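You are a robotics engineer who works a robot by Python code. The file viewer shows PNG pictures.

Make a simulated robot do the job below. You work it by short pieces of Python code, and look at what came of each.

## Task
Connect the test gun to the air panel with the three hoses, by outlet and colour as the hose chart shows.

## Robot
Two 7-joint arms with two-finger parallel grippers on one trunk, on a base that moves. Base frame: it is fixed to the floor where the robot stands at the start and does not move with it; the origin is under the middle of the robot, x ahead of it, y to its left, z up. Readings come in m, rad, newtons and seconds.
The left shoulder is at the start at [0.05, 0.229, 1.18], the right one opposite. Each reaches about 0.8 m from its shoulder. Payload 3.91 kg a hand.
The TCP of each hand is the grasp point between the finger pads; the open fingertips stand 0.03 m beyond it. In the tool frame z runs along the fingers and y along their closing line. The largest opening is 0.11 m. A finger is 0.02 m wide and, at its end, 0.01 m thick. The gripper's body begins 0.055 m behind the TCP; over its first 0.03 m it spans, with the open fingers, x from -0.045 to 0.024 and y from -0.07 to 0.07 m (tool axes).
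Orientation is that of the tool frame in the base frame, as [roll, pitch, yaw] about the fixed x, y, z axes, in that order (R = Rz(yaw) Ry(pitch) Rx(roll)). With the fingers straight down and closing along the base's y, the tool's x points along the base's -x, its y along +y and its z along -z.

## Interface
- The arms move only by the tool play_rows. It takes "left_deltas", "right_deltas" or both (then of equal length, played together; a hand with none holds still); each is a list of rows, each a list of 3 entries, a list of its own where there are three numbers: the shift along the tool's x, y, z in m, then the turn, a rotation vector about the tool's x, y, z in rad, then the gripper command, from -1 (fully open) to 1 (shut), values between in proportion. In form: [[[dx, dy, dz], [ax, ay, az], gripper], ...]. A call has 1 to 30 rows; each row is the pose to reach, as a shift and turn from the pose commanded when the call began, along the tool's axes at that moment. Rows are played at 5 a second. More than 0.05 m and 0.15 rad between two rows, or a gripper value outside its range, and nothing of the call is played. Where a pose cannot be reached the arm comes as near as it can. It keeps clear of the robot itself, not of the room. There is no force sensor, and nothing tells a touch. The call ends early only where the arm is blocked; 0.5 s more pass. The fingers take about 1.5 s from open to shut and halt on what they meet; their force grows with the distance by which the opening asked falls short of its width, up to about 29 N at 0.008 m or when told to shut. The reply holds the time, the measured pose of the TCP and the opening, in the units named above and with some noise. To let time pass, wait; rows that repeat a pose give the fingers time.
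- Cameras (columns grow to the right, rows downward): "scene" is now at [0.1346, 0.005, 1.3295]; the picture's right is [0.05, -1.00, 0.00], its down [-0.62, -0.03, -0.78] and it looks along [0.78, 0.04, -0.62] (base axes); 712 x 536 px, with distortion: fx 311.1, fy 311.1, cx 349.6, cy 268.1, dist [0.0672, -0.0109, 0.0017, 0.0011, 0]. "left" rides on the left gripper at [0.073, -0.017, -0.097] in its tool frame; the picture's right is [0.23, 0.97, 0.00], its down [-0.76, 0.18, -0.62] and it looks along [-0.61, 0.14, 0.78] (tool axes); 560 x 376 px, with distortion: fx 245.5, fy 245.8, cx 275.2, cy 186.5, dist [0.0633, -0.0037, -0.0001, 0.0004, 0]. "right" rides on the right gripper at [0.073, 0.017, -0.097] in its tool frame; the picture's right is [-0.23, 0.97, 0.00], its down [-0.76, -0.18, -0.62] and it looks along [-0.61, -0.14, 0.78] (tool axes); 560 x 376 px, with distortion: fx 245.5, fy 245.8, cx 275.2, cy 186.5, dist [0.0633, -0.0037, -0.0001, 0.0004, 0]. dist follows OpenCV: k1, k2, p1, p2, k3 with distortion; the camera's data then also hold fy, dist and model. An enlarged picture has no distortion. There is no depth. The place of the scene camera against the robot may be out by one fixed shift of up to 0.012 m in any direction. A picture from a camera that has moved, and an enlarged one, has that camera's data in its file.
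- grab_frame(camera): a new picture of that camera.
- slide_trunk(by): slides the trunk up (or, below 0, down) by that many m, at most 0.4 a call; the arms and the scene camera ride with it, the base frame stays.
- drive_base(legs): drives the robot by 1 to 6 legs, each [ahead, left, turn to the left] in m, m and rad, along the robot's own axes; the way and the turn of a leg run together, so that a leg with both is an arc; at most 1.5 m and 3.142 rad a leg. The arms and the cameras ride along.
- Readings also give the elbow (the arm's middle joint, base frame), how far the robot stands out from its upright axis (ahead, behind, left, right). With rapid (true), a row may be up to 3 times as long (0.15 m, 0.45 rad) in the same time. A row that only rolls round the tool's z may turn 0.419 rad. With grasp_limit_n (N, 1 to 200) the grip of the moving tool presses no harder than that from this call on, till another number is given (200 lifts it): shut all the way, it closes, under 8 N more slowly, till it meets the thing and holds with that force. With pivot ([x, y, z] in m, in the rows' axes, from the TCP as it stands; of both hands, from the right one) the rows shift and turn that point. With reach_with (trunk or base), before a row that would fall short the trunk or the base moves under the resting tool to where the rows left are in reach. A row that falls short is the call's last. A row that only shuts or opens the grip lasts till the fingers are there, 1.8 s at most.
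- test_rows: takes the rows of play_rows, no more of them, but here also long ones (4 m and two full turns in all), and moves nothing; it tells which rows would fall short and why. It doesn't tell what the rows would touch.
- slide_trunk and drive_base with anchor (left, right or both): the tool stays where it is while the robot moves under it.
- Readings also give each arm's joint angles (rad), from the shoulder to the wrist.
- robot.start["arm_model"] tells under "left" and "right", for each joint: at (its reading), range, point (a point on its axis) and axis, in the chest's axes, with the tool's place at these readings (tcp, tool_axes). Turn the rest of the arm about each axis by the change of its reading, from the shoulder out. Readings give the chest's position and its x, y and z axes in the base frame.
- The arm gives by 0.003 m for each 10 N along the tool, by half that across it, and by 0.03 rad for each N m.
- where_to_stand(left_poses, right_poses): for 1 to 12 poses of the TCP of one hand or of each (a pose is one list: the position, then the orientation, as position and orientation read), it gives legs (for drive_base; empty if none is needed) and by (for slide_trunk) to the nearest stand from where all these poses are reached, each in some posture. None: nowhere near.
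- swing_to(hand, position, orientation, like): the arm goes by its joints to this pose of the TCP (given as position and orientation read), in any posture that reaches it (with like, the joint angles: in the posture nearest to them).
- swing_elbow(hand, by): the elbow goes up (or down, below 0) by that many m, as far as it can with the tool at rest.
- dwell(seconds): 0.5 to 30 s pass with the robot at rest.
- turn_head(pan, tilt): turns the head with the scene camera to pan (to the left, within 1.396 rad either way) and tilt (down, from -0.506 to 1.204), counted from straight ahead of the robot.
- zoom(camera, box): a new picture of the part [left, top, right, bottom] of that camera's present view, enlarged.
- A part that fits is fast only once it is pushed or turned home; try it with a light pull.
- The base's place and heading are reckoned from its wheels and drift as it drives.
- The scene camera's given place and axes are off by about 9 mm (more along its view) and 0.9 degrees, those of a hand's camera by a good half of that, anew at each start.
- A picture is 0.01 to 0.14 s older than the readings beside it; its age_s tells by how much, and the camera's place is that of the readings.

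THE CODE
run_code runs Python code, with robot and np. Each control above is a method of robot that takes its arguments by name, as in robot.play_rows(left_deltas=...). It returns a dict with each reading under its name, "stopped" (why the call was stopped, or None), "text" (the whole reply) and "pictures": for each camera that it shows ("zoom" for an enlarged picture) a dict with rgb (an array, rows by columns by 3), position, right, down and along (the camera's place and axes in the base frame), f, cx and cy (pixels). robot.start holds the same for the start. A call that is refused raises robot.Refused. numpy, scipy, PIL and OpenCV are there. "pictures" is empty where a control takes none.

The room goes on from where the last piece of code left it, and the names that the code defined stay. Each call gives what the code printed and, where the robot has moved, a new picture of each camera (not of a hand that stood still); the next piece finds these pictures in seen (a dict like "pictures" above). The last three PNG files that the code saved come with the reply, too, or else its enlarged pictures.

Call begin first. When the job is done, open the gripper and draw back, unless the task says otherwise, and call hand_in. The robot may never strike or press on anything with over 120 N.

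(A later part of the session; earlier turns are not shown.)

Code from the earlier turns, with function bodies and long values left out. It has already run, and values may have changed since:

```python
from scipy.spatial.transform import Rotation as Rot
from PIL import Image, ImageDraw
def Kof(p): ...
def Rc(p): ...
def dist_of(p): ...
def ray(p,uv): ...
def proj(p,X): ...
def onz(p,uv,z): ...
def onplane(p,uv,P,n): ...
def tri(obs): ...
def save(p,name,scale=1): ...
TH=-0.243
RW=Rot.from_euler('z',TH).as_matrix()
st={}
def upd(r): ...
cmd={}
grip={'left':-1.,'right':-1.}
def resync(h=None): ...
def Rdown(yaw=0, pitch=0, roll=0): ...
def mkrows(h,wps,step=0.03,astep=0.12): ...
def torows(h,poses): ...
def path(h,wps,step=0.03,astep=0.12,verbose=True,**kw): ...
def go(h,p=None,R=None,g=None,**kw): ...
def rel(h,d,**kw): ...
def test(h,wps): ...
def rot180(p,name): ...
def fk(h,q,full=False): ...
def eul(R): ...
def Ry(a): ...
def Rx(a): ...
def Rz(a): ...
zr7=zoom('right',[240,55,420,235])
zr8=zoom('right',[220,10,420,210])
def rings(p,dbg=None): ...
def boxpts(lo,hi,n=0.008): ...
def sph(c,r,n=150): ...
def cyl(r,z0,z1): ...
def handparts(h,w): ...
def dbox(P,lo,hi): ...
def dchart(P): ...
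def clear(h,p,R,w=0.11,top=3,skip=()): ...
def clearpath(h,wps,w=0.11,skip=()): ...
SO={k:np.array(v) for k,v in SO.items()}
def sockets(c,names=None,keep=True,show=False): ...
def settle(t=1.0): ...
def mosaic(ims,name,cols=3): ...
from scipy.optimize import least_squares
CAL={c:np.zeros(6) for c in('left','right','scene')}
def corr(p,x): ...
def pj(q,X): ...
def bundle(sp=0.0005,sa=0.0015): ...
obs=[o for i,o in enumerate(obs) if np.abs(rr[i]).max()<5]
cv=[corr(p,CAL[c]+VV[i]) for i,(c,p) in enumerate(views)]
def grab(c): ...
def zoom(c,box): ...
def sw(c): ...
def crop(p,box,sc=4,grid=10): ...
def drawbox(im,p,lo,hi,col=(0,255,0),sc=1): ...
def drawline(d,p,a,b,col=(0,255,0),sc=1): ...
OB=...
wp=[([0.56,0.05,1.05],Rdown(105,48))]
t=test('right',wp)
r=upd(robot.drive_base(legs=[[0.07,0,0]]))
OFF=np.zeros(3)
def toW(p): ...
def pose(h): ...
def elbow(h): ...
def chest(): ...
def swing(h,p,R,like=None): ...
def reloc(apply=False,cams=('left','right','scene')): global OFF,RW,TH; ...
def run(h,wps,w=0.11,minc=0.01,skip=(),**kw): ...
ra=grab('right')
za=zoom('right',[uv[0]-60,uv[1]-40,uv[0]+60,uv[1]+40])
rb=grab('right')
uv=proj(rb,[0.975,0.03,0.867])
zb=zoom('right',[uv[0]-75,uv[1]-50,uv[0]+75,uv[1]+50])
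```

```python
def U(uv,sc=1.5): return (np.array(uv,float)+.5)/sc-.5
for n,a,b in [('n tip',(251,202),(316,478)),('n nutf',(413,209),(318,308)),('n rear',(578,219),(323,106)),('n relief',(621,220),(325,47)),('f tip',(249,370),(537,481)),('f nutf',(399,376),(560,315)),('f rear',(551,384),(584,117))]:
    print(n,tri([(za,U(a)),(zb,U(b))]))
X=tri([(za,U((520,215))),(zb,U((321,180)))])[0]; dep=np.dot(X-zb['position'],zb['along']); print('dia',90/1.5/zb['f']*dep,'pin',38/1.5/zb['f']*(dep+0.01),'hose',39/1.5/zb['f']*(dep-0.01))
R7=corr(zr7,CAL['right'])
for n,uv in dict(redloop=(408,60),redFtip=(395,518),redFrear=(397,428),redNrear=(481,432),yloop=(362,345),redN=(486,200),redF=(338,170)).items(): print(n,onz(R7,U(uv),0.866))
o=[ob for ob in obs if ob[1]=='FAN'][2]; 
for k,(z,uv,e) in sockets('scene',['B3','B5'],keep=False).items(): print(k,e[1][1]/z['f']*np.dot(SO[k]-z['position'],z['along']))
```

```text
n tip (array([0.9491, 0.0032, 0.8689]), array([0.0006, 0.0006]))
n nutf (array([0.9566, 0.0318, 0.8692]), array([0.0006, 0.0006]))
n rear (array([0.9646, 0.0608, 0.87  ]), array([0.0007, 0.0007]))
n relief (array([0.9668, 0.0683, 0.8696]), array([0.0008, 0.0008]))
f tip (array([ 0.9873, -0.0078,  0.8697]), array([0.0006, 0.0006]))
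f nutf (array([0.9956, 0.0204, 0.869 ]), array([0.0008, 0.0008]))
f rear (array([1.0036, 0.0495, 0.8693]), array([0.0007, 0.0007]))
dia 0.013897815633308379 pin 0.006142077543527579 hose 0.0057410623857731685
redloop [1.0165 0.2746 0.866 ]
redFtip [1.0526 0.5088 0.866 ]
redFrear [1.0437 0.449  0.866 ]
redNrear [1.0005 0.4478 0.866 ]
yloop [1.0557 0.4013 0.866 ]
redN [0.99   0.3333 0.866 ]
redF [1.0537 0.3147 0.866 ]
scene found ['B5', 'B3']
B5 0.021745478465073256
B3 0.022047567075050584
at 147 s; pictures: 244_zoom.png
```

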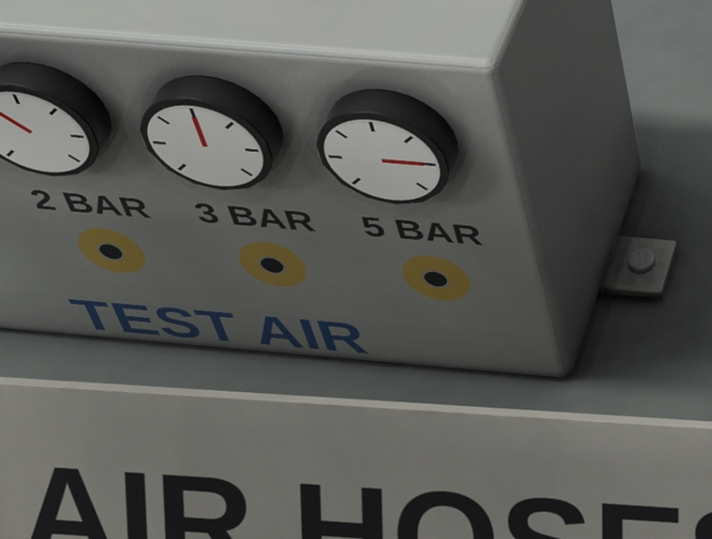

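```python
OB['table']=([0.512,-1,0.8],[1.2,1.5,0.861])
run('right',[([0.93,0.12,1.03],Rdown(-40,10)),([0.97,0.255,1.0],Rdown(0,15))]); settle(); ra=grab('right')
uv=proj(ra,[1.02,0.29,0.867]); za=zoom('right',[uv[0]-90,uv[1]-60,uv[0]+90,uv[1]+60]); save(za,'a.png',1.5)
sa=grab('scene')
print(st['right_joint angles'],elbow('right'))
for th in (5,10,15,20):
    R=Rdown(0,th); G=np.array([1.022,0.275,0.866]); p=G-R[:,2]*0.027
    print(th,clear('right',p,R,0.03,4)); test('right',[(p,R)])
```

```text
clear ((0.0329, 'finger', 'gun'), 26) every row is in reach
right at [0.9701 0.2577 0.9979] err [ 0.0001  0.0027 -0.0021] aerr 0.006 w 0.11 t 149.9
[1.667, 0.278, -2.096, 1.164, 1.646, -0.986, 0.906] [0.7139 0.0726 1.2947]
5 [(0.0011, 'finger', 'table'), (0.0357, 'cam', 'gun'), (0.037, 'body', 'head'), (0.0459, 'body', 'gun')]
right hand would fall short: row 2 (row 2: the arm is stretched; short by 0.029 m and 0.035 rad; the last pose is in reach with the trunk moved by -0.15 m; with reach_with the robot looks for a place from which the rows are in reach)
10 [(0.0003, 'finger', 'table'), (0.028, 'cam', 'gun'), (0.037, 'body', 'head'), (0.0381, 'body', 'gun')]
right hand would fall short: row 2 (row 2: the arm is stretched; short by 0.014 m and 0.017 rad; the last pose is in reach with the trunk moved by -0.05 m; with reach_with the robot looks for a place from which the rows are in reach)
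15 [(-0.0005, 'finger', 'table'), (0.0203, 'cam', 'gun'), (0.0302, 'body', 'gun'), (0.037, 'body', 'head')]
every row is in reach
20 [(-0.0012, 'finger', 'table'), (0.0127, 'cam', 'gun'), (0.0213, 'body', 'gun'), (0.037, 'body', 'head')]
every row is in reach
at 151 s; pictures: scene, right, a.png
```

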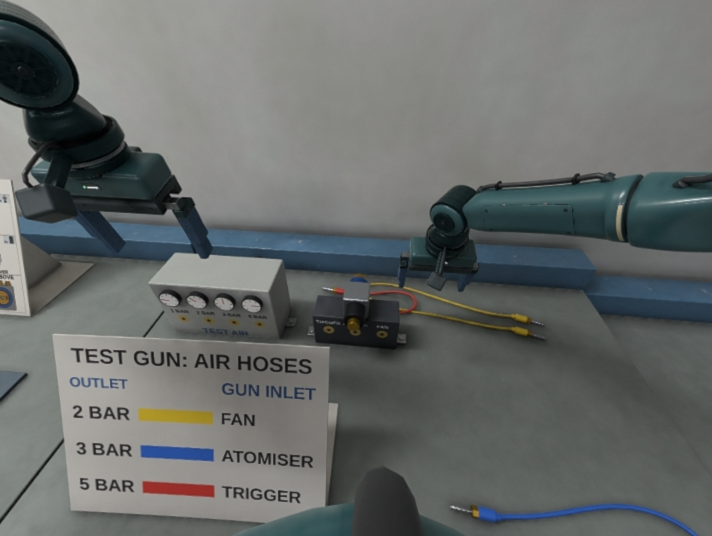

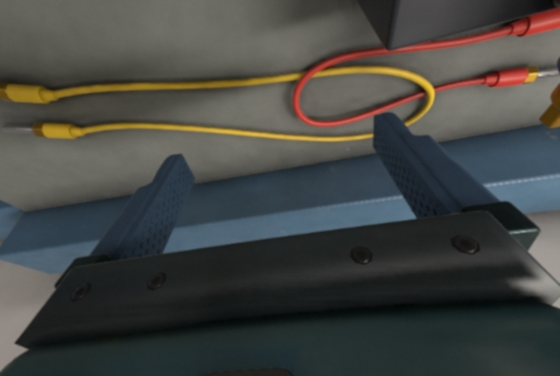

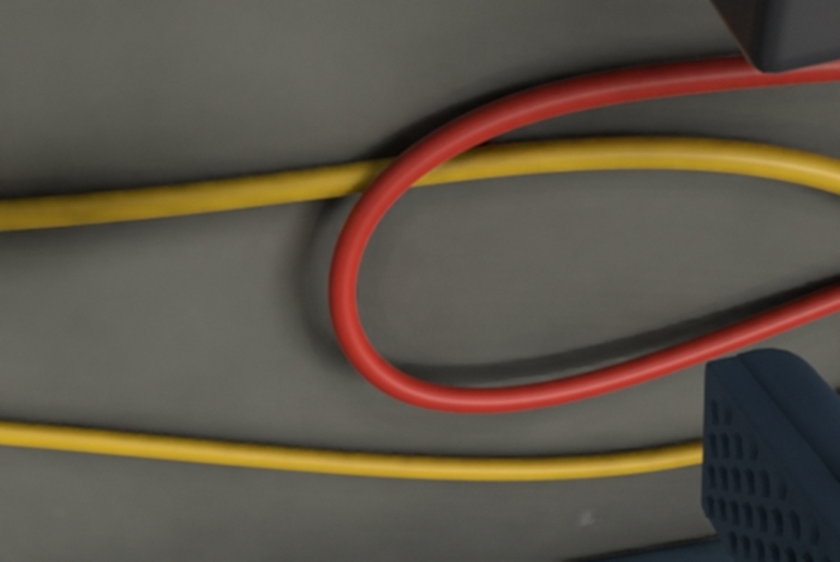

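```python
R8=corr(zr8,CAL['right'])
for zz in (0.864,0.868,0.872,0.876):
    print(zz,[onz(za,U(uv),zz) for uv in [(358,225),(342,290),(360,355),(470,401)]],onz(R7,U((408,60)),zz),onz(R8,U((448,23)),zz))
    print('   cross',onz(za,U((400,172)),zz),onz(R7,U((460,85)),zz),onz(R8,U((495,48)),zz))
print('yellow near',onz(za,U((330,180)),0.864),'far',onz(za,U((340,465)),0.864))
```

```text
0.864 [array([1.0068, 0.2779, 0.864 ]), array([1.0207, 0.2726, 0.864 ]), array([1.038 , 0.2742, 0.864 ]), array([1.057 , 0.2974, 0.864 ])] [1.0172 0.2749 0.864 ] [1.0152 0.2738 0.864 ]
   cross [0.9977 0.2872 0.864 ] [0.9974 0.2872 0.864 ] [0.9977 0.2869 0.864 ]
0.868 [array([1.0042, 0.2778, 0.868 ]), array([1.0179, 0.2727, 0.868 ]), array([1.0349, 0.2742, 0.868 ]), array([1.0535, 0.2969, 0.868 ])] [1.0159 0.2744 0.868 ] [1.0138 0.2743 0.868 ]
   cross [0.9953 0.2869 0.868 ] [0.9963 0.2866 0.868 ] [0.9965 0.2873 0.868 ]
0.872 [array([1.0017, 0.2777, 0.872 ]), array([1.0151, 0.2727, 0.872 ]), array([1.0317, 0.2742, 0.872 ]), array([1.05  , 0.2965, 0.872 ])] [1.0145 0.274  0.872 ] [1.0124 0.2749 0.872 ]
   cross [0.9929 0.2867 0.872 ] [0.9952 0.286  0.872 ] [0.9953 0.2877 0.872 ]
0.876 [array([0.9991, 0.2776, 0.876 ]), array([1.0123, 0.2727, 0.876 ]), array([1.0286, 0.2742, 0.876 ]), array([1.0465, 0.296 , 0.876 ])] [1.0132 0.2735 0.876 ] [1.011  0.2754 0.876 ]
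   cross [0.9906 0.2864 0.876 ] [0.9941 0.2854 0.876 ] [0.9942 0.2881 0.876 ]
yellow near [0.9961 0.2738 0.864 ] far [1.069  0.2653 0.864 ]
at 151 s; pictures: none, as the robot has not moved
```

```python
def gw(w): return float(np.clip(1-2*w/0.11,-1,1))
def setgrip(h,g,**kw):
    r=upd(robot.play_rows(**{h+'_deltas':[[[0,0,0],[0,0,0],float(g)]]},**kw)); grip[h]=float(g); 
    r=upd(robot.dwell(seconds=0.5)); print(h,'width',st[h+'_gripper_width']); return r
def zoomat(c,X,hw=60,name=None,sc=1.5):
    p=grab(c); H,W=p['rgb'].shape[:2]; uv=proj(p,X); hh=hw*H/W
    u=np.clip(uv[0],hw,W-hw); v=np.clip(uv[1],hh,H-hh)
    z=zoom(c,[u-hw,v-hh,u+hw,v+hh])
    if name: save(z,name,sc)
    return z
setgrip('right',gw(0.03))
R=Rdown(0,16); T=np.array([1.021,0.2735,0.866]); p=T-R[:,2]*0.03
sk=[('finger','table')]
run('right',[(p+[-0.01,0,0.05],R),(p+[0,0,0.015],R)],w=0.03,skip=sk); settle(0.5)
z=zoomat('right',T,70,'a.png')
```

```text
right width 0.03
clear ((0.0315, 'body', 'gun'), 9) every row is in reach
right at [1.0114 0.2743 0.9087] err [-0.0014  0.0008 -0.0011] aerr 0.002 w 0.03 t 154.1
at 155 s; pictures: scene, right, a.png
```

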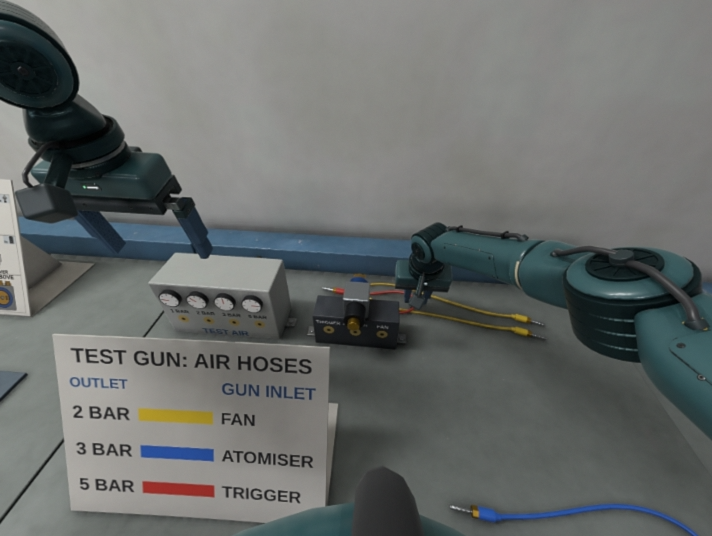

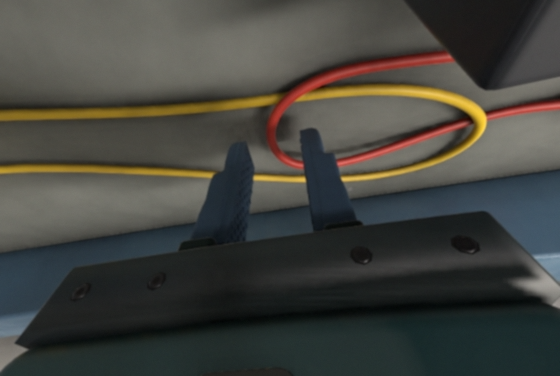

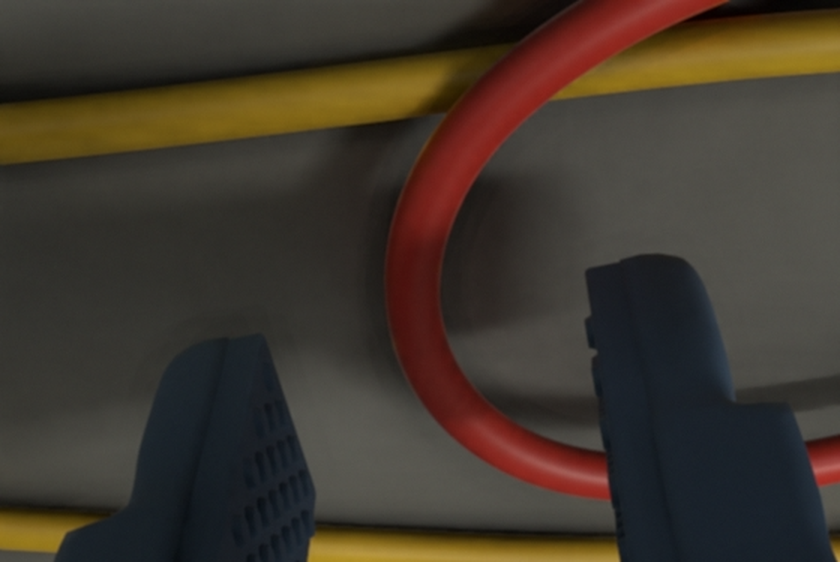

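```python
pp,RR=pose('right')
for c in ([.01,.015,.03],[-.01,.015,.03],[.01,-.015,.03],[-.01,-.015,.03]): print(c,(proj(z,pp+RR@np.array(c))+.5)*1.5)
go('right',p+[0.001,0,0.0],step=0.006); settle(0.5)
z1=zoomat('right',T,70)
setgrip('right',1)
z2=zoomat('right',T,70); mosaic([z1,z2],'a.png'); print(pose('right')[0])
```

```text
[0.01, 0.015, 0.03] [562.1233 252.936 ]
[-0.01, 0.015, 0.03] [593.9032 429.5278]
[0.01, -0.015, 0.03] [257.7987 313.5405]
[-0.01, -0.015, 0.03] [312.5126 480.7397]
right at [1.0146 0.2752 0.8946] err [ 0.0008  0.0017 -0.0002] aerr 0.001 w 0.03 t 155.6
right width 0.0047
[1.0145 0.2753 0.8947]
at 158 s; pictures: scene, right, a.png
```

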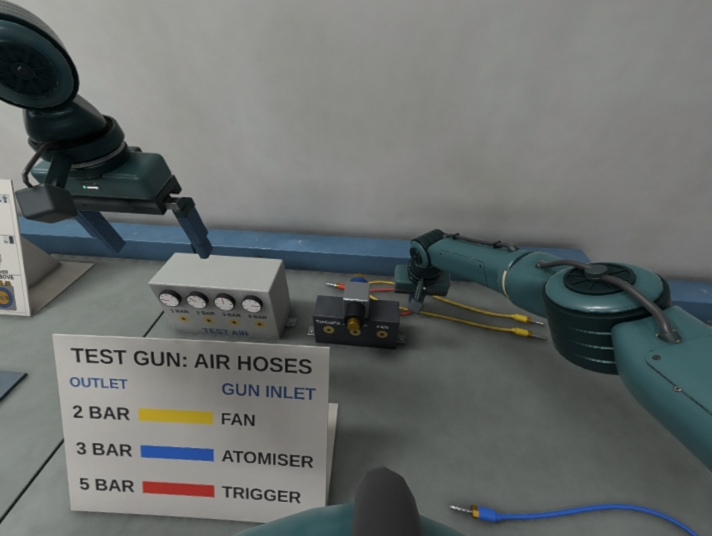

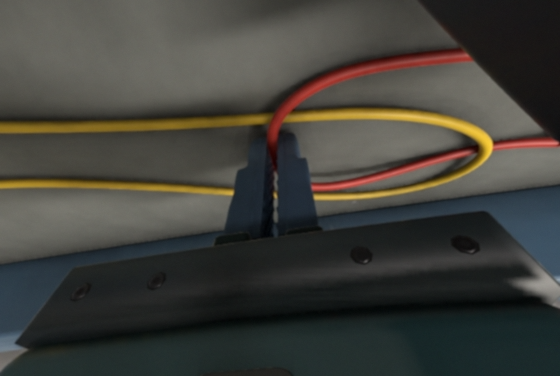

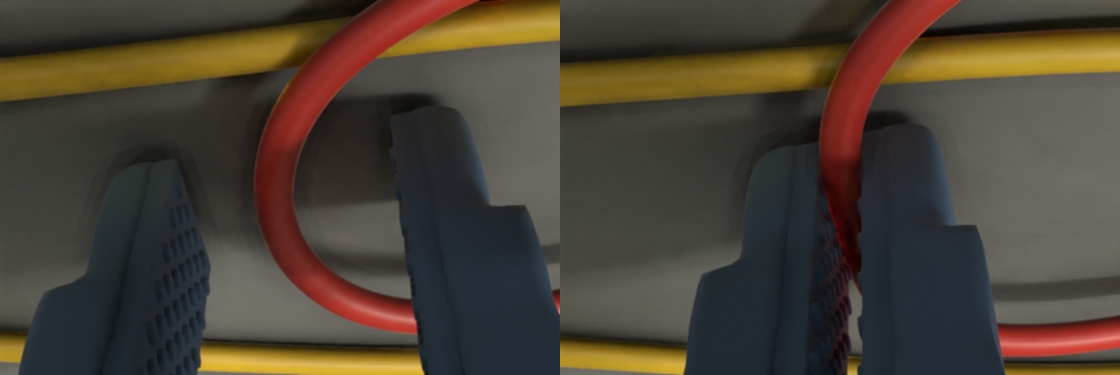

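```python
p,R=cmd['right']
run('right',[(p+[0,-0.005,0.04],R),(p+[-0.01,-0.04,0.11],R)],w=0.006,skip=sk,step=0.012); settle(0.5)
z=zoomat('scene',[1.02,0.3,0.9],110,'a.png')
```

```text
clear ((0.0307, 'cam', 'gun'), 0) every row is in reach
right at [1.0049 0.2337 1.0041] err [ 0.0012  0.0002 -0.0007] aerr 0.002 w 0.0047 t 162.3
at 163 s; pictures: scene, right, a.png
```

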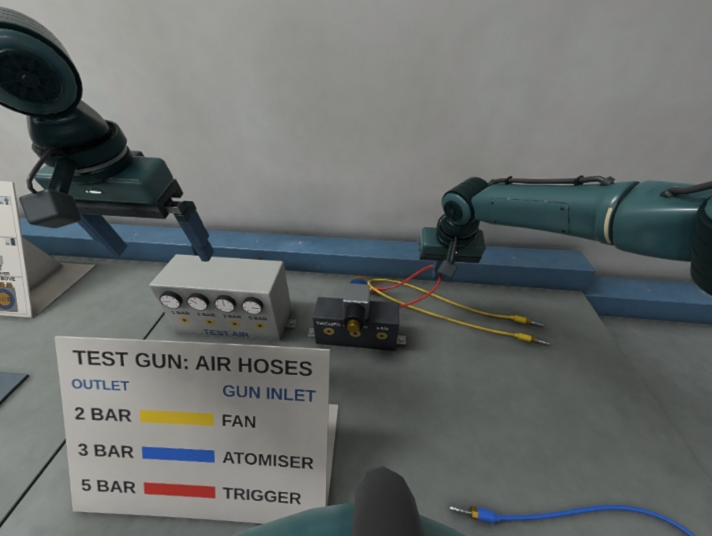

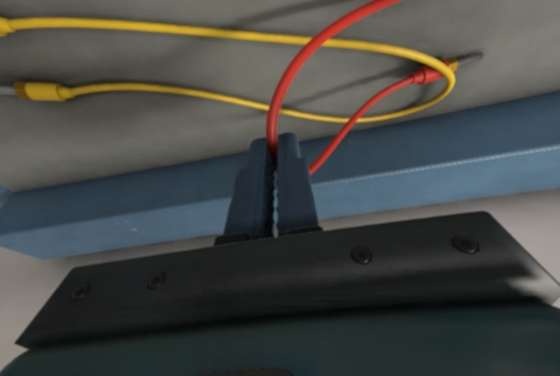

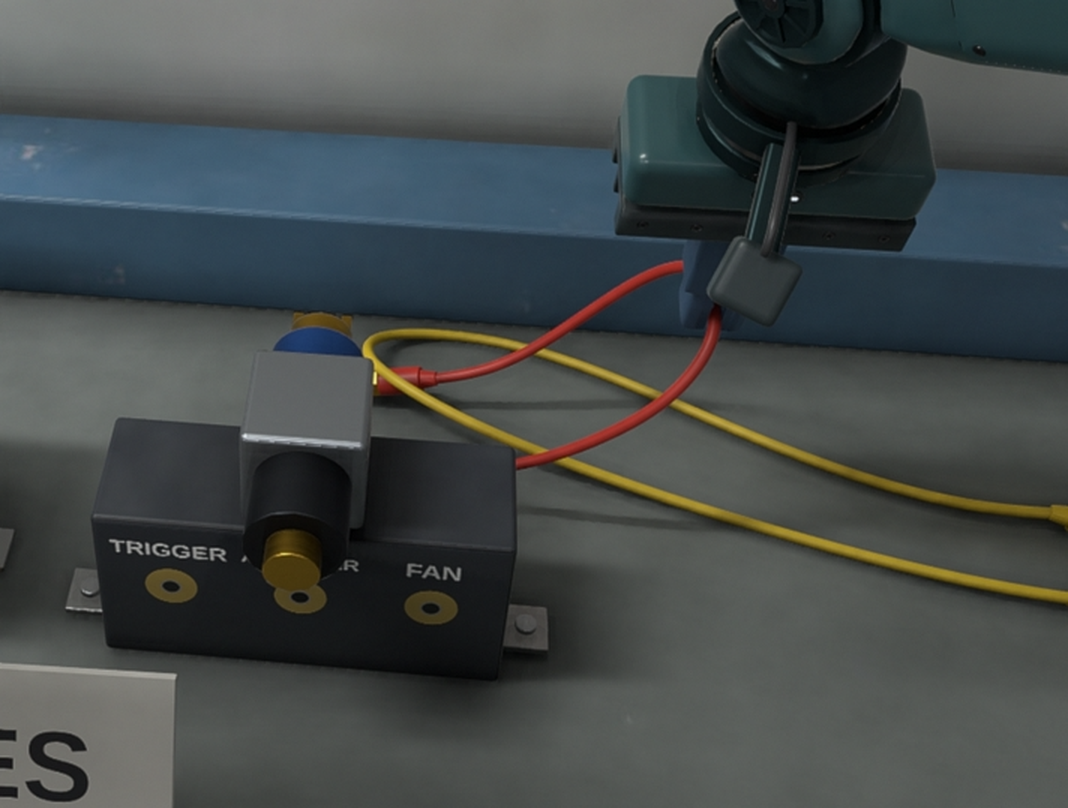

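```python
p,R=cmd['right']
run('right',[(p+[-0.005,-0.03,0.05],R),(p+[-0.02,-0.04,0.16],R)],w=0.006,skip=sk,step=0.012); settle(1)
z=zoomat('scene',[1.0,0.22,0.98],130,'a.png')
```

```text
clear ((0.1025, 'body', 'head'), 0) every row is in reach
right at [0.9825 0.1946 1.1639] err [-0.0013  0.0011 -0.0009] aerr 0.002 w 0.0047 t 166.3
at 168 s; pictures: scene, right, a.png
```

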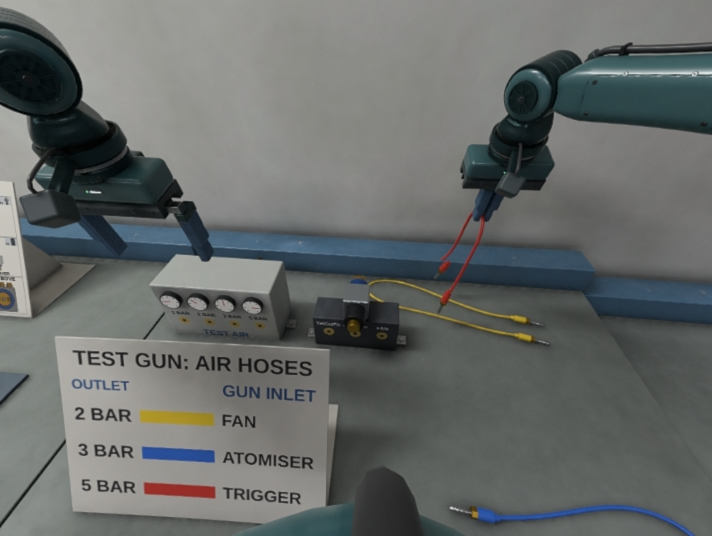

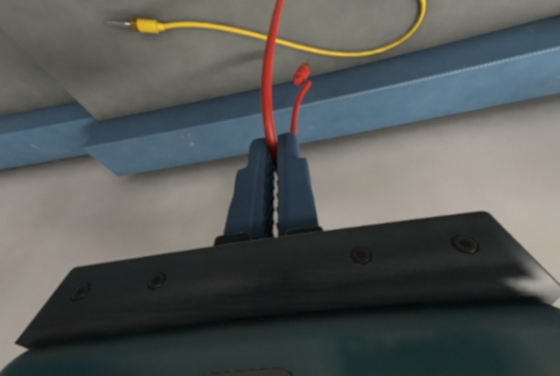

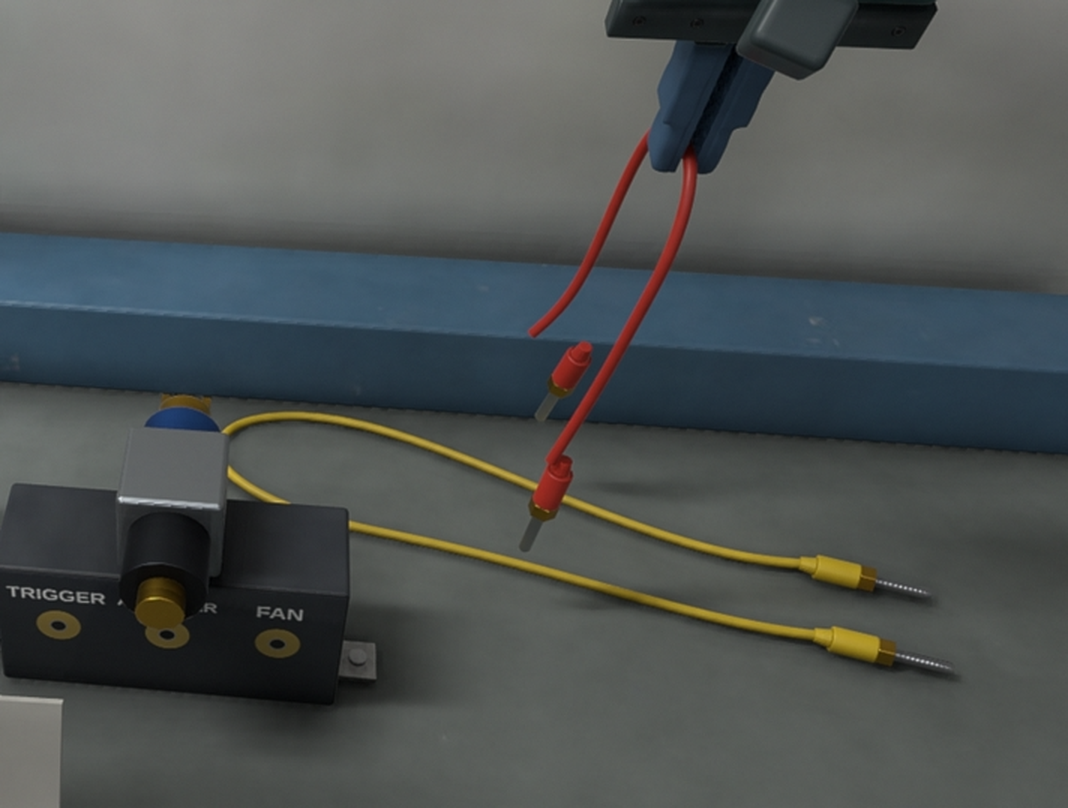

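```python
p,R=cmd['right']
run('right',[([0.79,0.20,1.165],Rdown(0,10))],w=0.006,step=0.015); settle(4)
z=zoomat('scene',[0.8,0.2,1.0],130,'a.png')
```

```text
clear ((0.1627, 'box', 'wall'), 0) every row is in reach
right at [0.7911 0.1972 1.1648] err [ 0.0011 -0.0028 -0.0002] aerr 0.005 w 0.0047 t 172.8
at 177 s; pictures: scene, right, a.png
```

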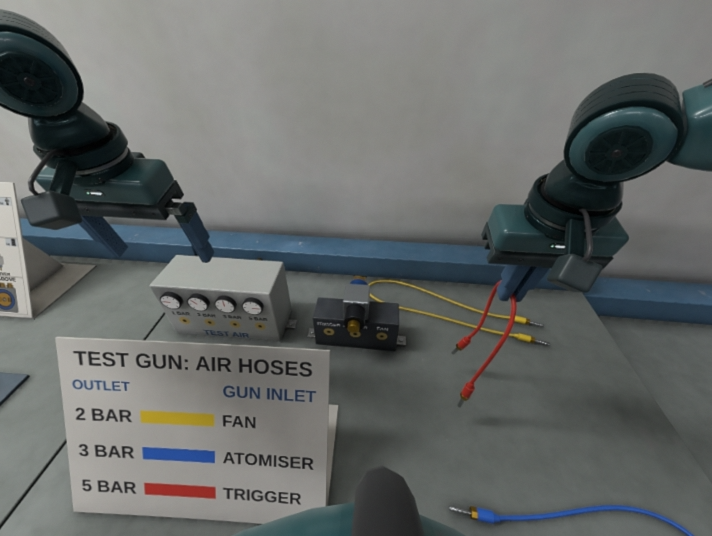

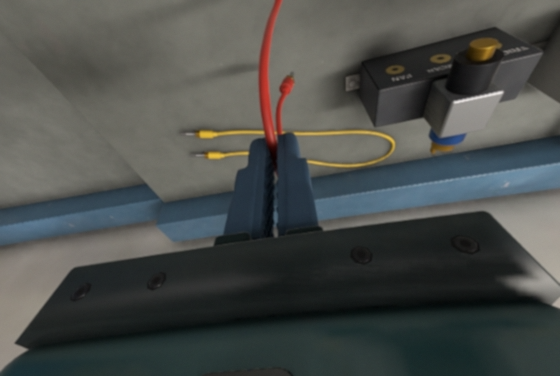

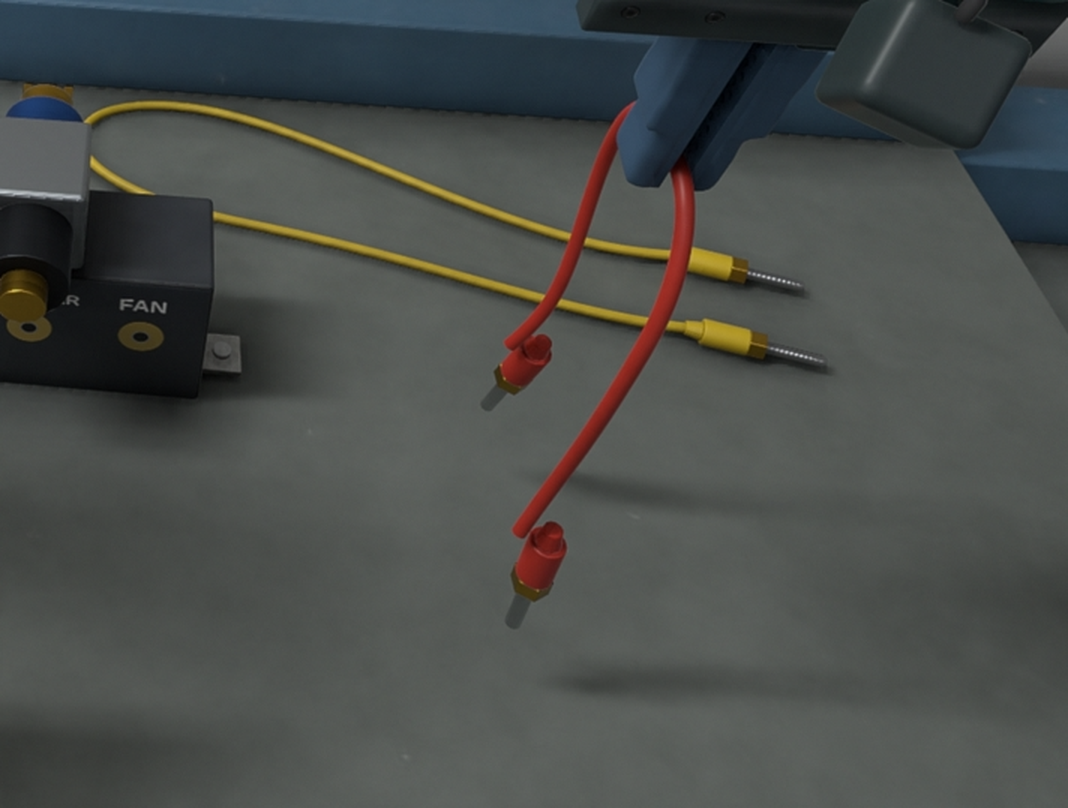

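```python
R=Rdown(0,10)
run('right',[([0.79,0.20,1.125],R),([0.79,0.16,1.08],R),([0.79,0.09,0.99],R),([0.79,0.03,0.91],R)],w=0.006,step=0.012); settle(1)
z=zoomat('scene',[0.8,0.15,0.88],130,'a.png')
```

```text
clear ((0.0177, 'finger', 'table'), 28) every row is in reach
right at [0.79   0.0313 0.9096] err [ 0.      0.0013 -0.0004] aerr 0.005 w 0.0047 t 185.5
at 187 s; pictures: scene, right, a.png
```

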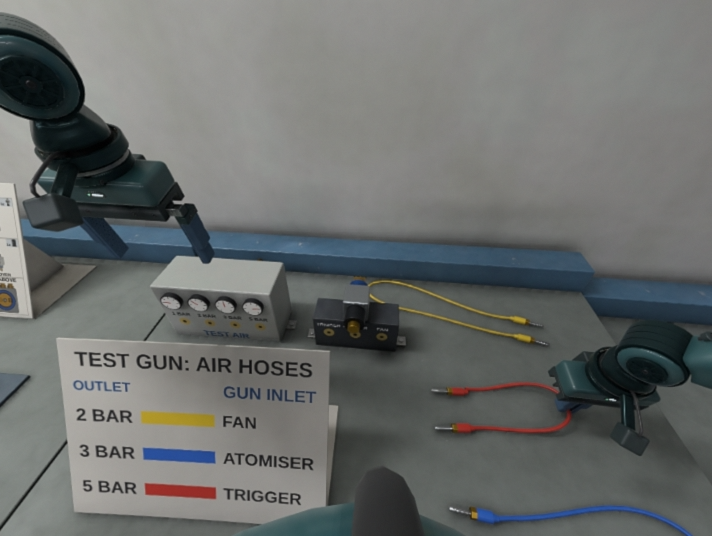

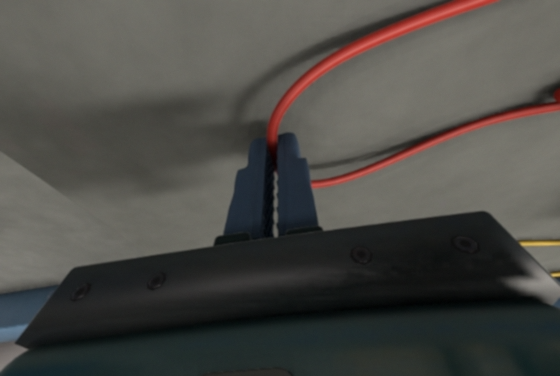

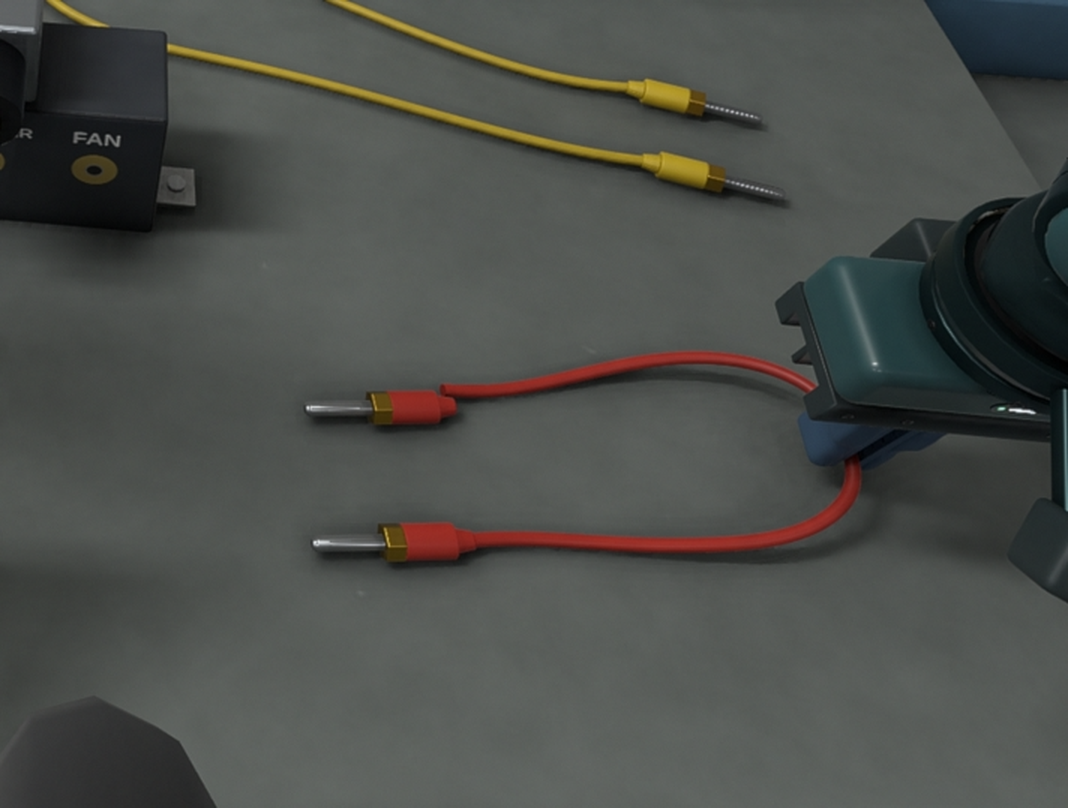

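```python
rel('right',[0,0,-0.012],step=0.006)
setgrip('right',gw(0.03))
rel('right',[0,0,0.08])
run('right',[([0.79,0.24,0.98],Rdown(90,0))],w=0.03); settle(1)
za=zoomat('right',[0.79,0.26,0.868],100,'a.png')
zs=zoomat('scene',[0.79,0.26,0.868],60,'b.png',1)
```

```text
right at [0.7895 0.0304 0.8973] err [-0.0005  0.0004 -0.0007] aerr 0.005 w 0.0047 t 189.6
right width 0.0296
right at [0.7907 0.0321 0.9777] err [ 0.0007  0.0021 -0.0003] aerr 0.005 w 0.0296 t 192.3
clear ((0.0857, 'finger', 'table'), 0) every row is in reach
right at [0.7892 0.2412 0.9796] err [-0.0008  0.0012 -0.0004] aerr 0.004 w 0.0296 t 196.0
at 197 s; pictures: scene, right, a.png, b.png
```

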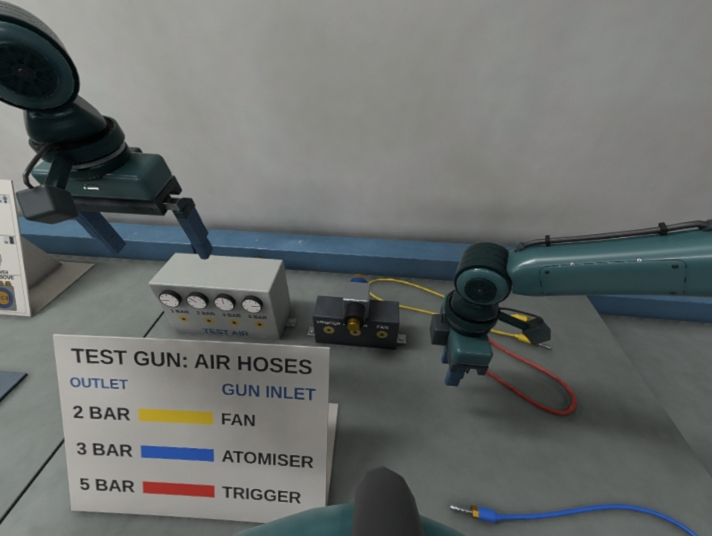

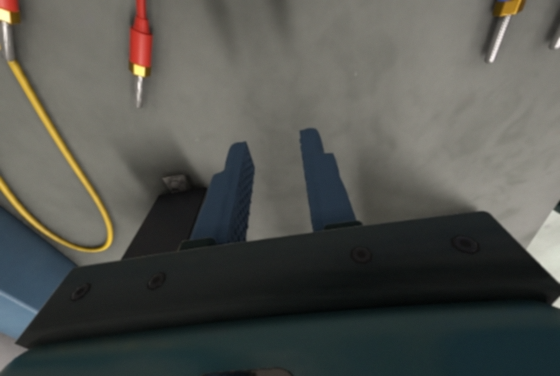

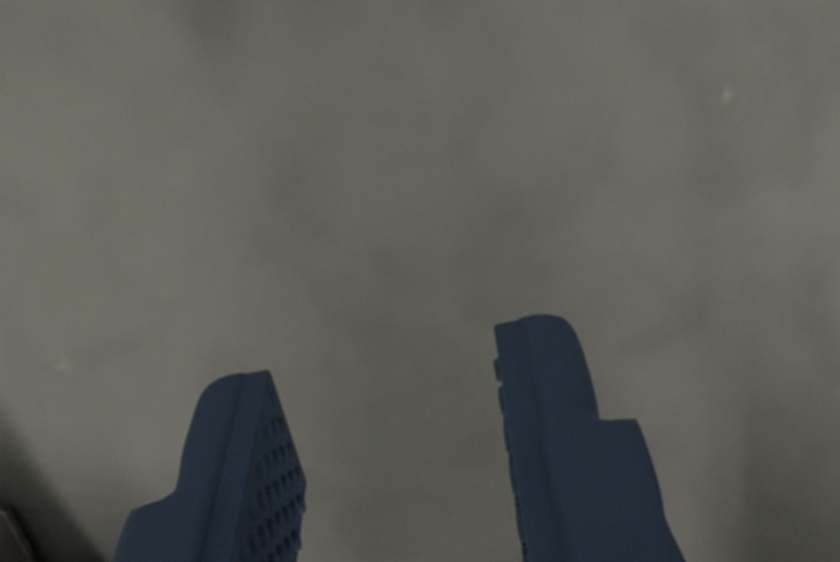

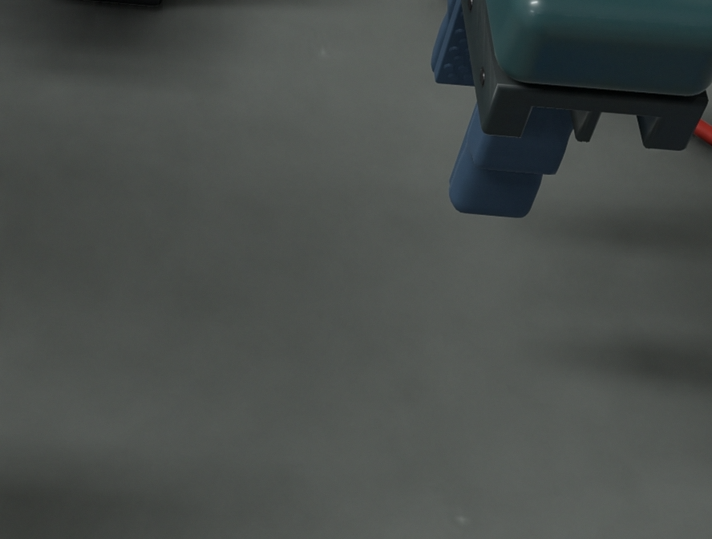

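```python
run('right',[([0.78,0.12,1.06],Rdown(40,0))],w=0.03); settle(1)
z1=zoomat('scene',[0.9,0.15,0.868],120); settle(3)
z2=zoomat('scene',[0.9,0.15,0.868],120); mosaic([z1,z2],'a.png')
```

```text
clear ((0.0943, 'finger', 'table'), 0) every row is in reach
right at [0.7805 0.1198 1.0601] err [ 0.0005 -0.0002  0.0001] aerr 0.008 w 0.0296 t 199.3
at 203 s; pictures: scene, right, a.png
```

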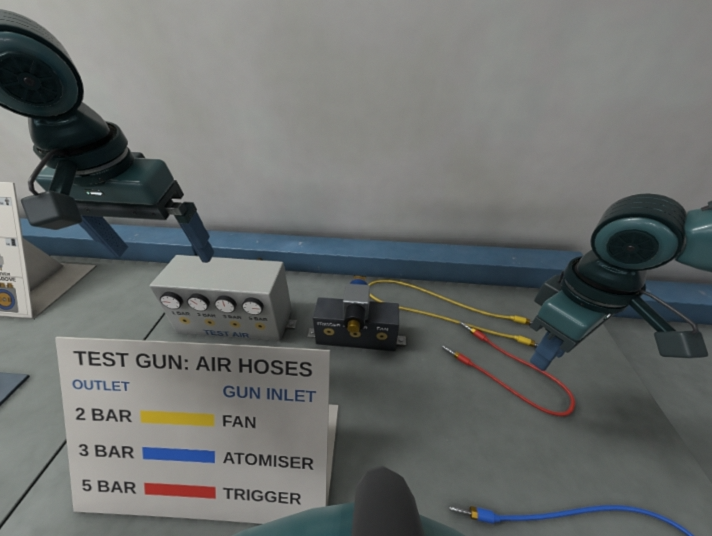

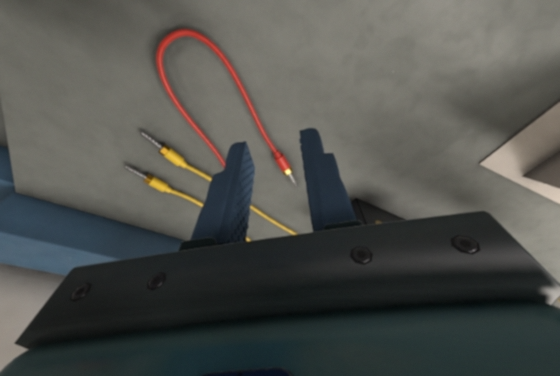

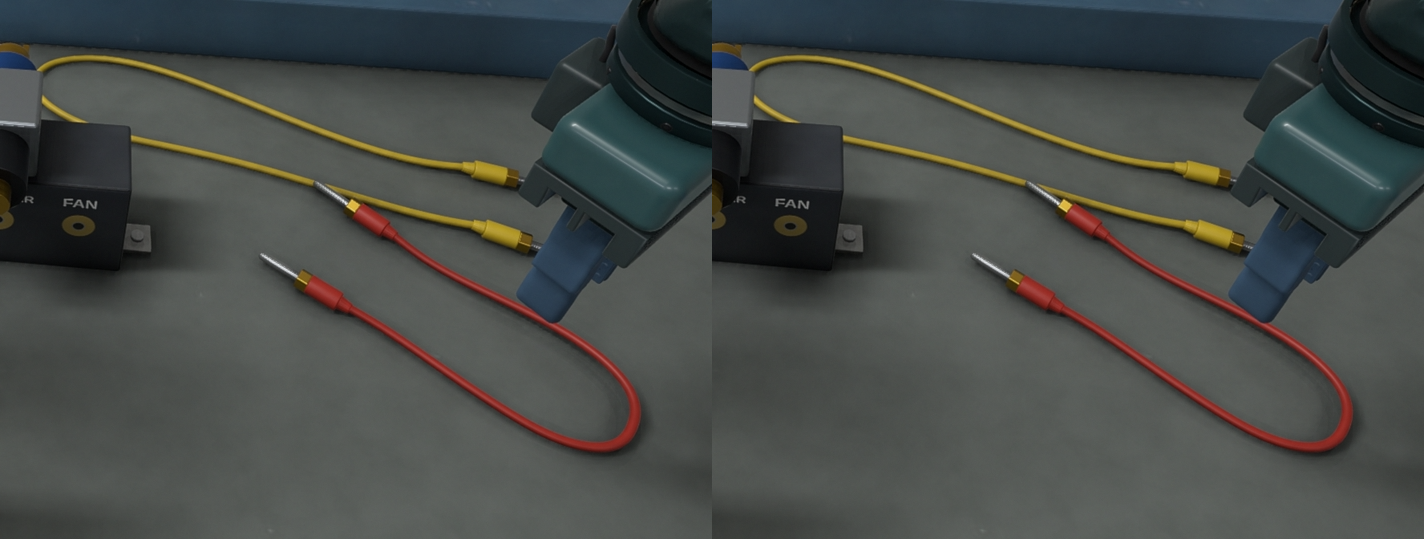

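```python
AX=np.array([1,-0.0068,0]); AX/=np.linalg.norm(AX)   # socket axis
YAW0=np.degrees(np.arctan2(AX[1],AX[0]))
def Rins(th,roll): return Rz(YAW0)@Rx(roll)@Rdown(0,th)
def tcp_for(tip,R,axis,th,back=0.049):
    d=(0.006-0.01*np.sin(np.radians(th)))/np.cos(np.radians(th))
    return tip-axis*back-R[:,2]*(0.03-d)
for k,h,rolls in [('TRG','right',(0,15,30,45,60)),('ATO','right',(0,30,45,55,65)),('FAN','right',(0,15,30,45)),('B5','left',(-15,0,15)),('B2','left',(0,))]:
    for th in (10,15,20,25):
        for ro in rolls:
            R=Rins(th,ro); a=clear(h,tcp_for(SO[k]+AX*0.03,R,AX,th),R,0.024,1,skip=[('finger','panel'),('finger','gun')])[0]; b=clear(h,tcp_for(SO[k]-AX*0.005,R,AX,th),R,0.014,1)[0]
            print(k,th,ro,a,b)
```

```text
TRG 10 0 (-0.0049, 'body', 'barrel') (0.0084, 'body', 'nozzle')
TRG 10 15 (-0.0124, 'body', 'barrel') (0.0005, 'box', 'barrel')
TRG 10 30 (-0.013, 'body', 'barrel') (-0.001, 'box', 'barrel')
TRG 10 45 (-0.0132, 'body', 'barrel') (-0.0014, 'box', 'nozzle')
TRG 10 60 (-0.0124, 'body', 'barrel') (-0.0009, 'box', 'barrel')
TRG 15 0 (-0.0025, 'body', 'barrel') (0.015, 'body', 'nozzle')
TRG 15 15 (-0.0101, 'body', 'barrel') (0.0087, 'box', 'barrel')
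TRG 15 30 (-0.0101, 'body', 'barrel') (0.0033, 'box', 'nozzle')
TRG 15 45 (-0.0102, 'body', 'barrel') (0.002, 'box', 'nozzle')
TRG 15 60 (-0.0101, 'body', 'barrel') (0.0073, 'box', 'nozzle')
TRG 20 0 (-0.0016, 'body', 'barrel') (0.0025, 'wrist', 'chart')
TRG 20 15 (-0.0067, 'body', 'nozzle') (0.0045, 'wrist', 'chart')
TRG 20 30 (-0.0078, 'box', 'barrel') (0.0075, 'box', 'nozzle')
TRG 20 45 (-0.0078, 'box', 'barrel') (0.0066, 'box', 'nozzle')
TRG 20 60 (-0.0069, 'body', 'nozzle') (0.0108, 'box', 'nozzle')
TRG 25 0 (0.005, 'body', 'nozzle') (-0.0018, 'wrist', 'chart')
TRG 25 15 (-0.0042, 'body', 'nozzle') (-0.0005, 'wrist', 'chart')
TRG 25 30 (-0.0067, 'body', 'nozzle') (0.0105, 'cam', 'chart')
TRG 25 45 (-0.0067, 'body', 'nozzle') (0.0157, 'box', 'nozzle')
TRG 25 60 (-0.0064, 'body', 'nozzle') (0.0182, 'box', 'nozzle')
ATO 10 0 (-0.0092, 'finger', 'barrel') (0.0085, 'body', 'nozzle')
ATO 10 30 (-0.0095, 'finger', 'barrel') (0.0127, 'body', 'nozzle')
ATO 10 45 (-0.008, 'finger', 'barrel') (0.0144, 'finger', 'nozzle')
ATO 10 55 (-0.0001, 'finger', 'barrel') (0.0192, 'finger', 'nozzle')
ATO 10 65 (0.0031, 'finger', 'barrel') (0.0174, 'body', 'table')
ATO 15 0 (-0.0046, 'finger', 'barrel') (0.0151, 'body', 'nozzle')
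ATO 15 30 (-0.0068, 'finger', 'barrel') (0.0166, 'finger', 'nozzle')
ATO 15 45 (-0.0067, 'finger', 'barrel') (0.0181, 'finger', 'nozzle')
ATO 15 55 (-0.0006, 'finger', 'barrel') (0.0211, 'finger', 'nozzle')
ATO 15 65 (0.003, 'finger', 'barrel') (0.0162, 'body', 'table')
ATO 20 0 (-0.0022, 'finger', 'barrel') (0.0052, 'wrist', 'chart')
ATO 20 30 (-0.0067, 'finger', 'nozzle') (0.0203, 'finger', 'nozzle')
ATO 20 45 (-0.0029, 'finger', 'barrel') (0.021, 'finger', 'nozzle')
ATO 20 55 (-0.001, 'finger', 'barrel') (0.0236, 'finger', 'nozzle')
ATO 20 65 (0.0031, 'finger', 'barrel') (0.0147, 'body', 'table')
ATO 25 0 (0.001, 'finger', 'nozzle') (0.0012, 'wrist', 'chart')
ATO 25 30 (-0.0062, 'finger', 'nozzle') (0.0234, 'finger', 'nozzle')
ATO 25 45 (-0.0018, 'finger', 'barrel') (0.0241, 'finger', 'nozzle')
ATO 25 55 (-0.0012, 'finger', 'barrel') (0.0255, 'finger', 'nozzle')
ATO 25 65 (0.0032, 'finger', 'barrel') (0.0131, 'body', 'table')
FAN 10 0 (-0.0047, 'body', 'barrel') (0.0086, 'body', 'nozzle')
FAN 10 15 (0.006, 'body', 'barrel') (0.0196, 'body', 'barrel')
FAN 10 30 (0.0167, 'finger', 'head') (0.031, 'body', 'barrel')
FAN 10 45 (0.0211, 'finger', 'head') (0.0328, 'finger', 'table')
FAN 15 0 (-0.0024, 'body', 'barrel') (0.0152, 'body', 'nozzle')
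FAN 15 15 (0.0079, 'body', 'barrel') (0.0256, 'body', 'nozzle')
FAN 15 30 (0.0184, 'finger', 'head') (0.0352, 'finger', 'barrel')
FAN 15 45 (0.021, 'finger', 'head') (0.0328, 'finger', 'table')
FAN 20 0 (-0.0014, 'body', 'barrel') (0.0223, 'body', 'nozzle')
FAN 20 15 (0.0095, 'body', 'barrel') (0.0307, 'body', 'nozzle')
FAN 20 30 (0.0202, 'finger', 'head') (0.0354, 'finger', 'table')
FAN 20 45 (0.021, 'finger', 'head') (0.0328, 'finger', 'table')
FAN 25 0 (0.0051, 'body', 'nozzle') (0.0296, 'body', 'nozzle')
FAN 25 15 (0.0118, 'body', 'barrel') (0.0349, 'finger', 'barrel')
FAN 25 30 (0.021, 'finger', 'head') (0.0354, 'finger', 'table')
FAN 25 45 (0.0212, 'finger', 'head') (0.0328, 'finger', 'table')
B5 10 -15 (-0.0094, 'box', 'panel') (0.0151, 'box', 'gauge')
B5 10 0 (-0.0016, 'body', 'gauge') (0.0181, 'box', 'gauge')
B5 10 15 (-0.0047, 'box', 'panel') (0.0173, 'box', 'gauge')
B5 15 -15 (-0.0007, 'box', 'gauge') (0.016, 'cam', 'chart')
B5 15 0 (0.0016, 'box', 'panel') (0.0165, 'cam', 'chart')
B5 15 15 (0.0002, 'box', 'panel') (0.0191, 'wrist', 'chart')
B5 20 -15 (0.002, 'box', 'gauge') (0.0013, 'wrist', 'chart')
B5 20 0 (0.0098, 'box', 'panel') (0.0035, 'wrist', 'chart')
B5 20 15 (0.0095, 'box', 'panel') (0.0001, 'wrist', 'chart')
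B5 25 -15 (0.0085, 'box', 'gauge') (-0.0028, 'wrist', 'chart')
B5 25 0 (0.0161, 'finger', 'gauge') (-0.0007, 'wrist', 'chart')
B5 25 15 (0.0139, 'finger', 'gauge') (-0.0025, 'wrist', 'chart')
B2 10 0 (-0.0023, 'body', 'gauge') (0.0174, 'box', 'gauge')
B2 15 0 (0.0014, 'box', 'panel') (0.0173, 'cam', 'chart')
B2 20 0 (0.009, 'box', 'panel') (0.0038, 'wrist', 'chart')
B2 25 0 (0.0155, 'finger', 'gauge') (-0.001, 'wrist', 'chart')
at 203 s; pictures: none, as the robot has not moved
```

```python
def circ(d,p,c,r,col,sc):
    t=np.linspace(0,2*np.pi,40); P=np.array(c)+r*np.c_[0*t,np.cos(t),np.sin(t)]
    d.line([tuple((u+.5)*sc) for u in proj(p,P)],fill=col)
CY=dict(nozzle=(0.849,0.861,0.4078,0.9765,0.009),barrel=(0.861,0.893,0.4078,0.9765,0.018))
OB['head']=([0.893,0.387,0.945],[0.945,0.429,0.998])
def overlay(p,box,sc=4):
    im=Image.fromarray(np.array(p['rgb'],np.uint8)).resize((p['rgb'].shape[1]*sc,p['rgb'].shape[0]*sc),Image.BICUBIC); d=ImageDraw.Draw(im)
    for k,(x0,x1,y,z,r) in CY.items():
        for xx in (x0,x1): circ(d,p,[xx,y,z],r,(0,255,0),sc)
    for k in ('gun','head','panel'): drawbox(im,p,*OB[k],col=(255,0,255),sc=sc)
    for k in ('B1','B2','B3','B5'):
        for xx in (0.879,0.889): circ(d,p,[xx,SO[k][1],0.978],0.02,(0,255,255),sc)
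    return np.array(im.crop([b*sc for b in box]))
mosaic([overlay(cv[5],(200,60,420,240)),overlay(cv[16],(20,0,240,180)),overlay(cv[6],(160,70,380,250)),overlay(cv[12],(100,0,320,180))],'a.png',2)
```

```text
at 203 s; pictures: a.png
```

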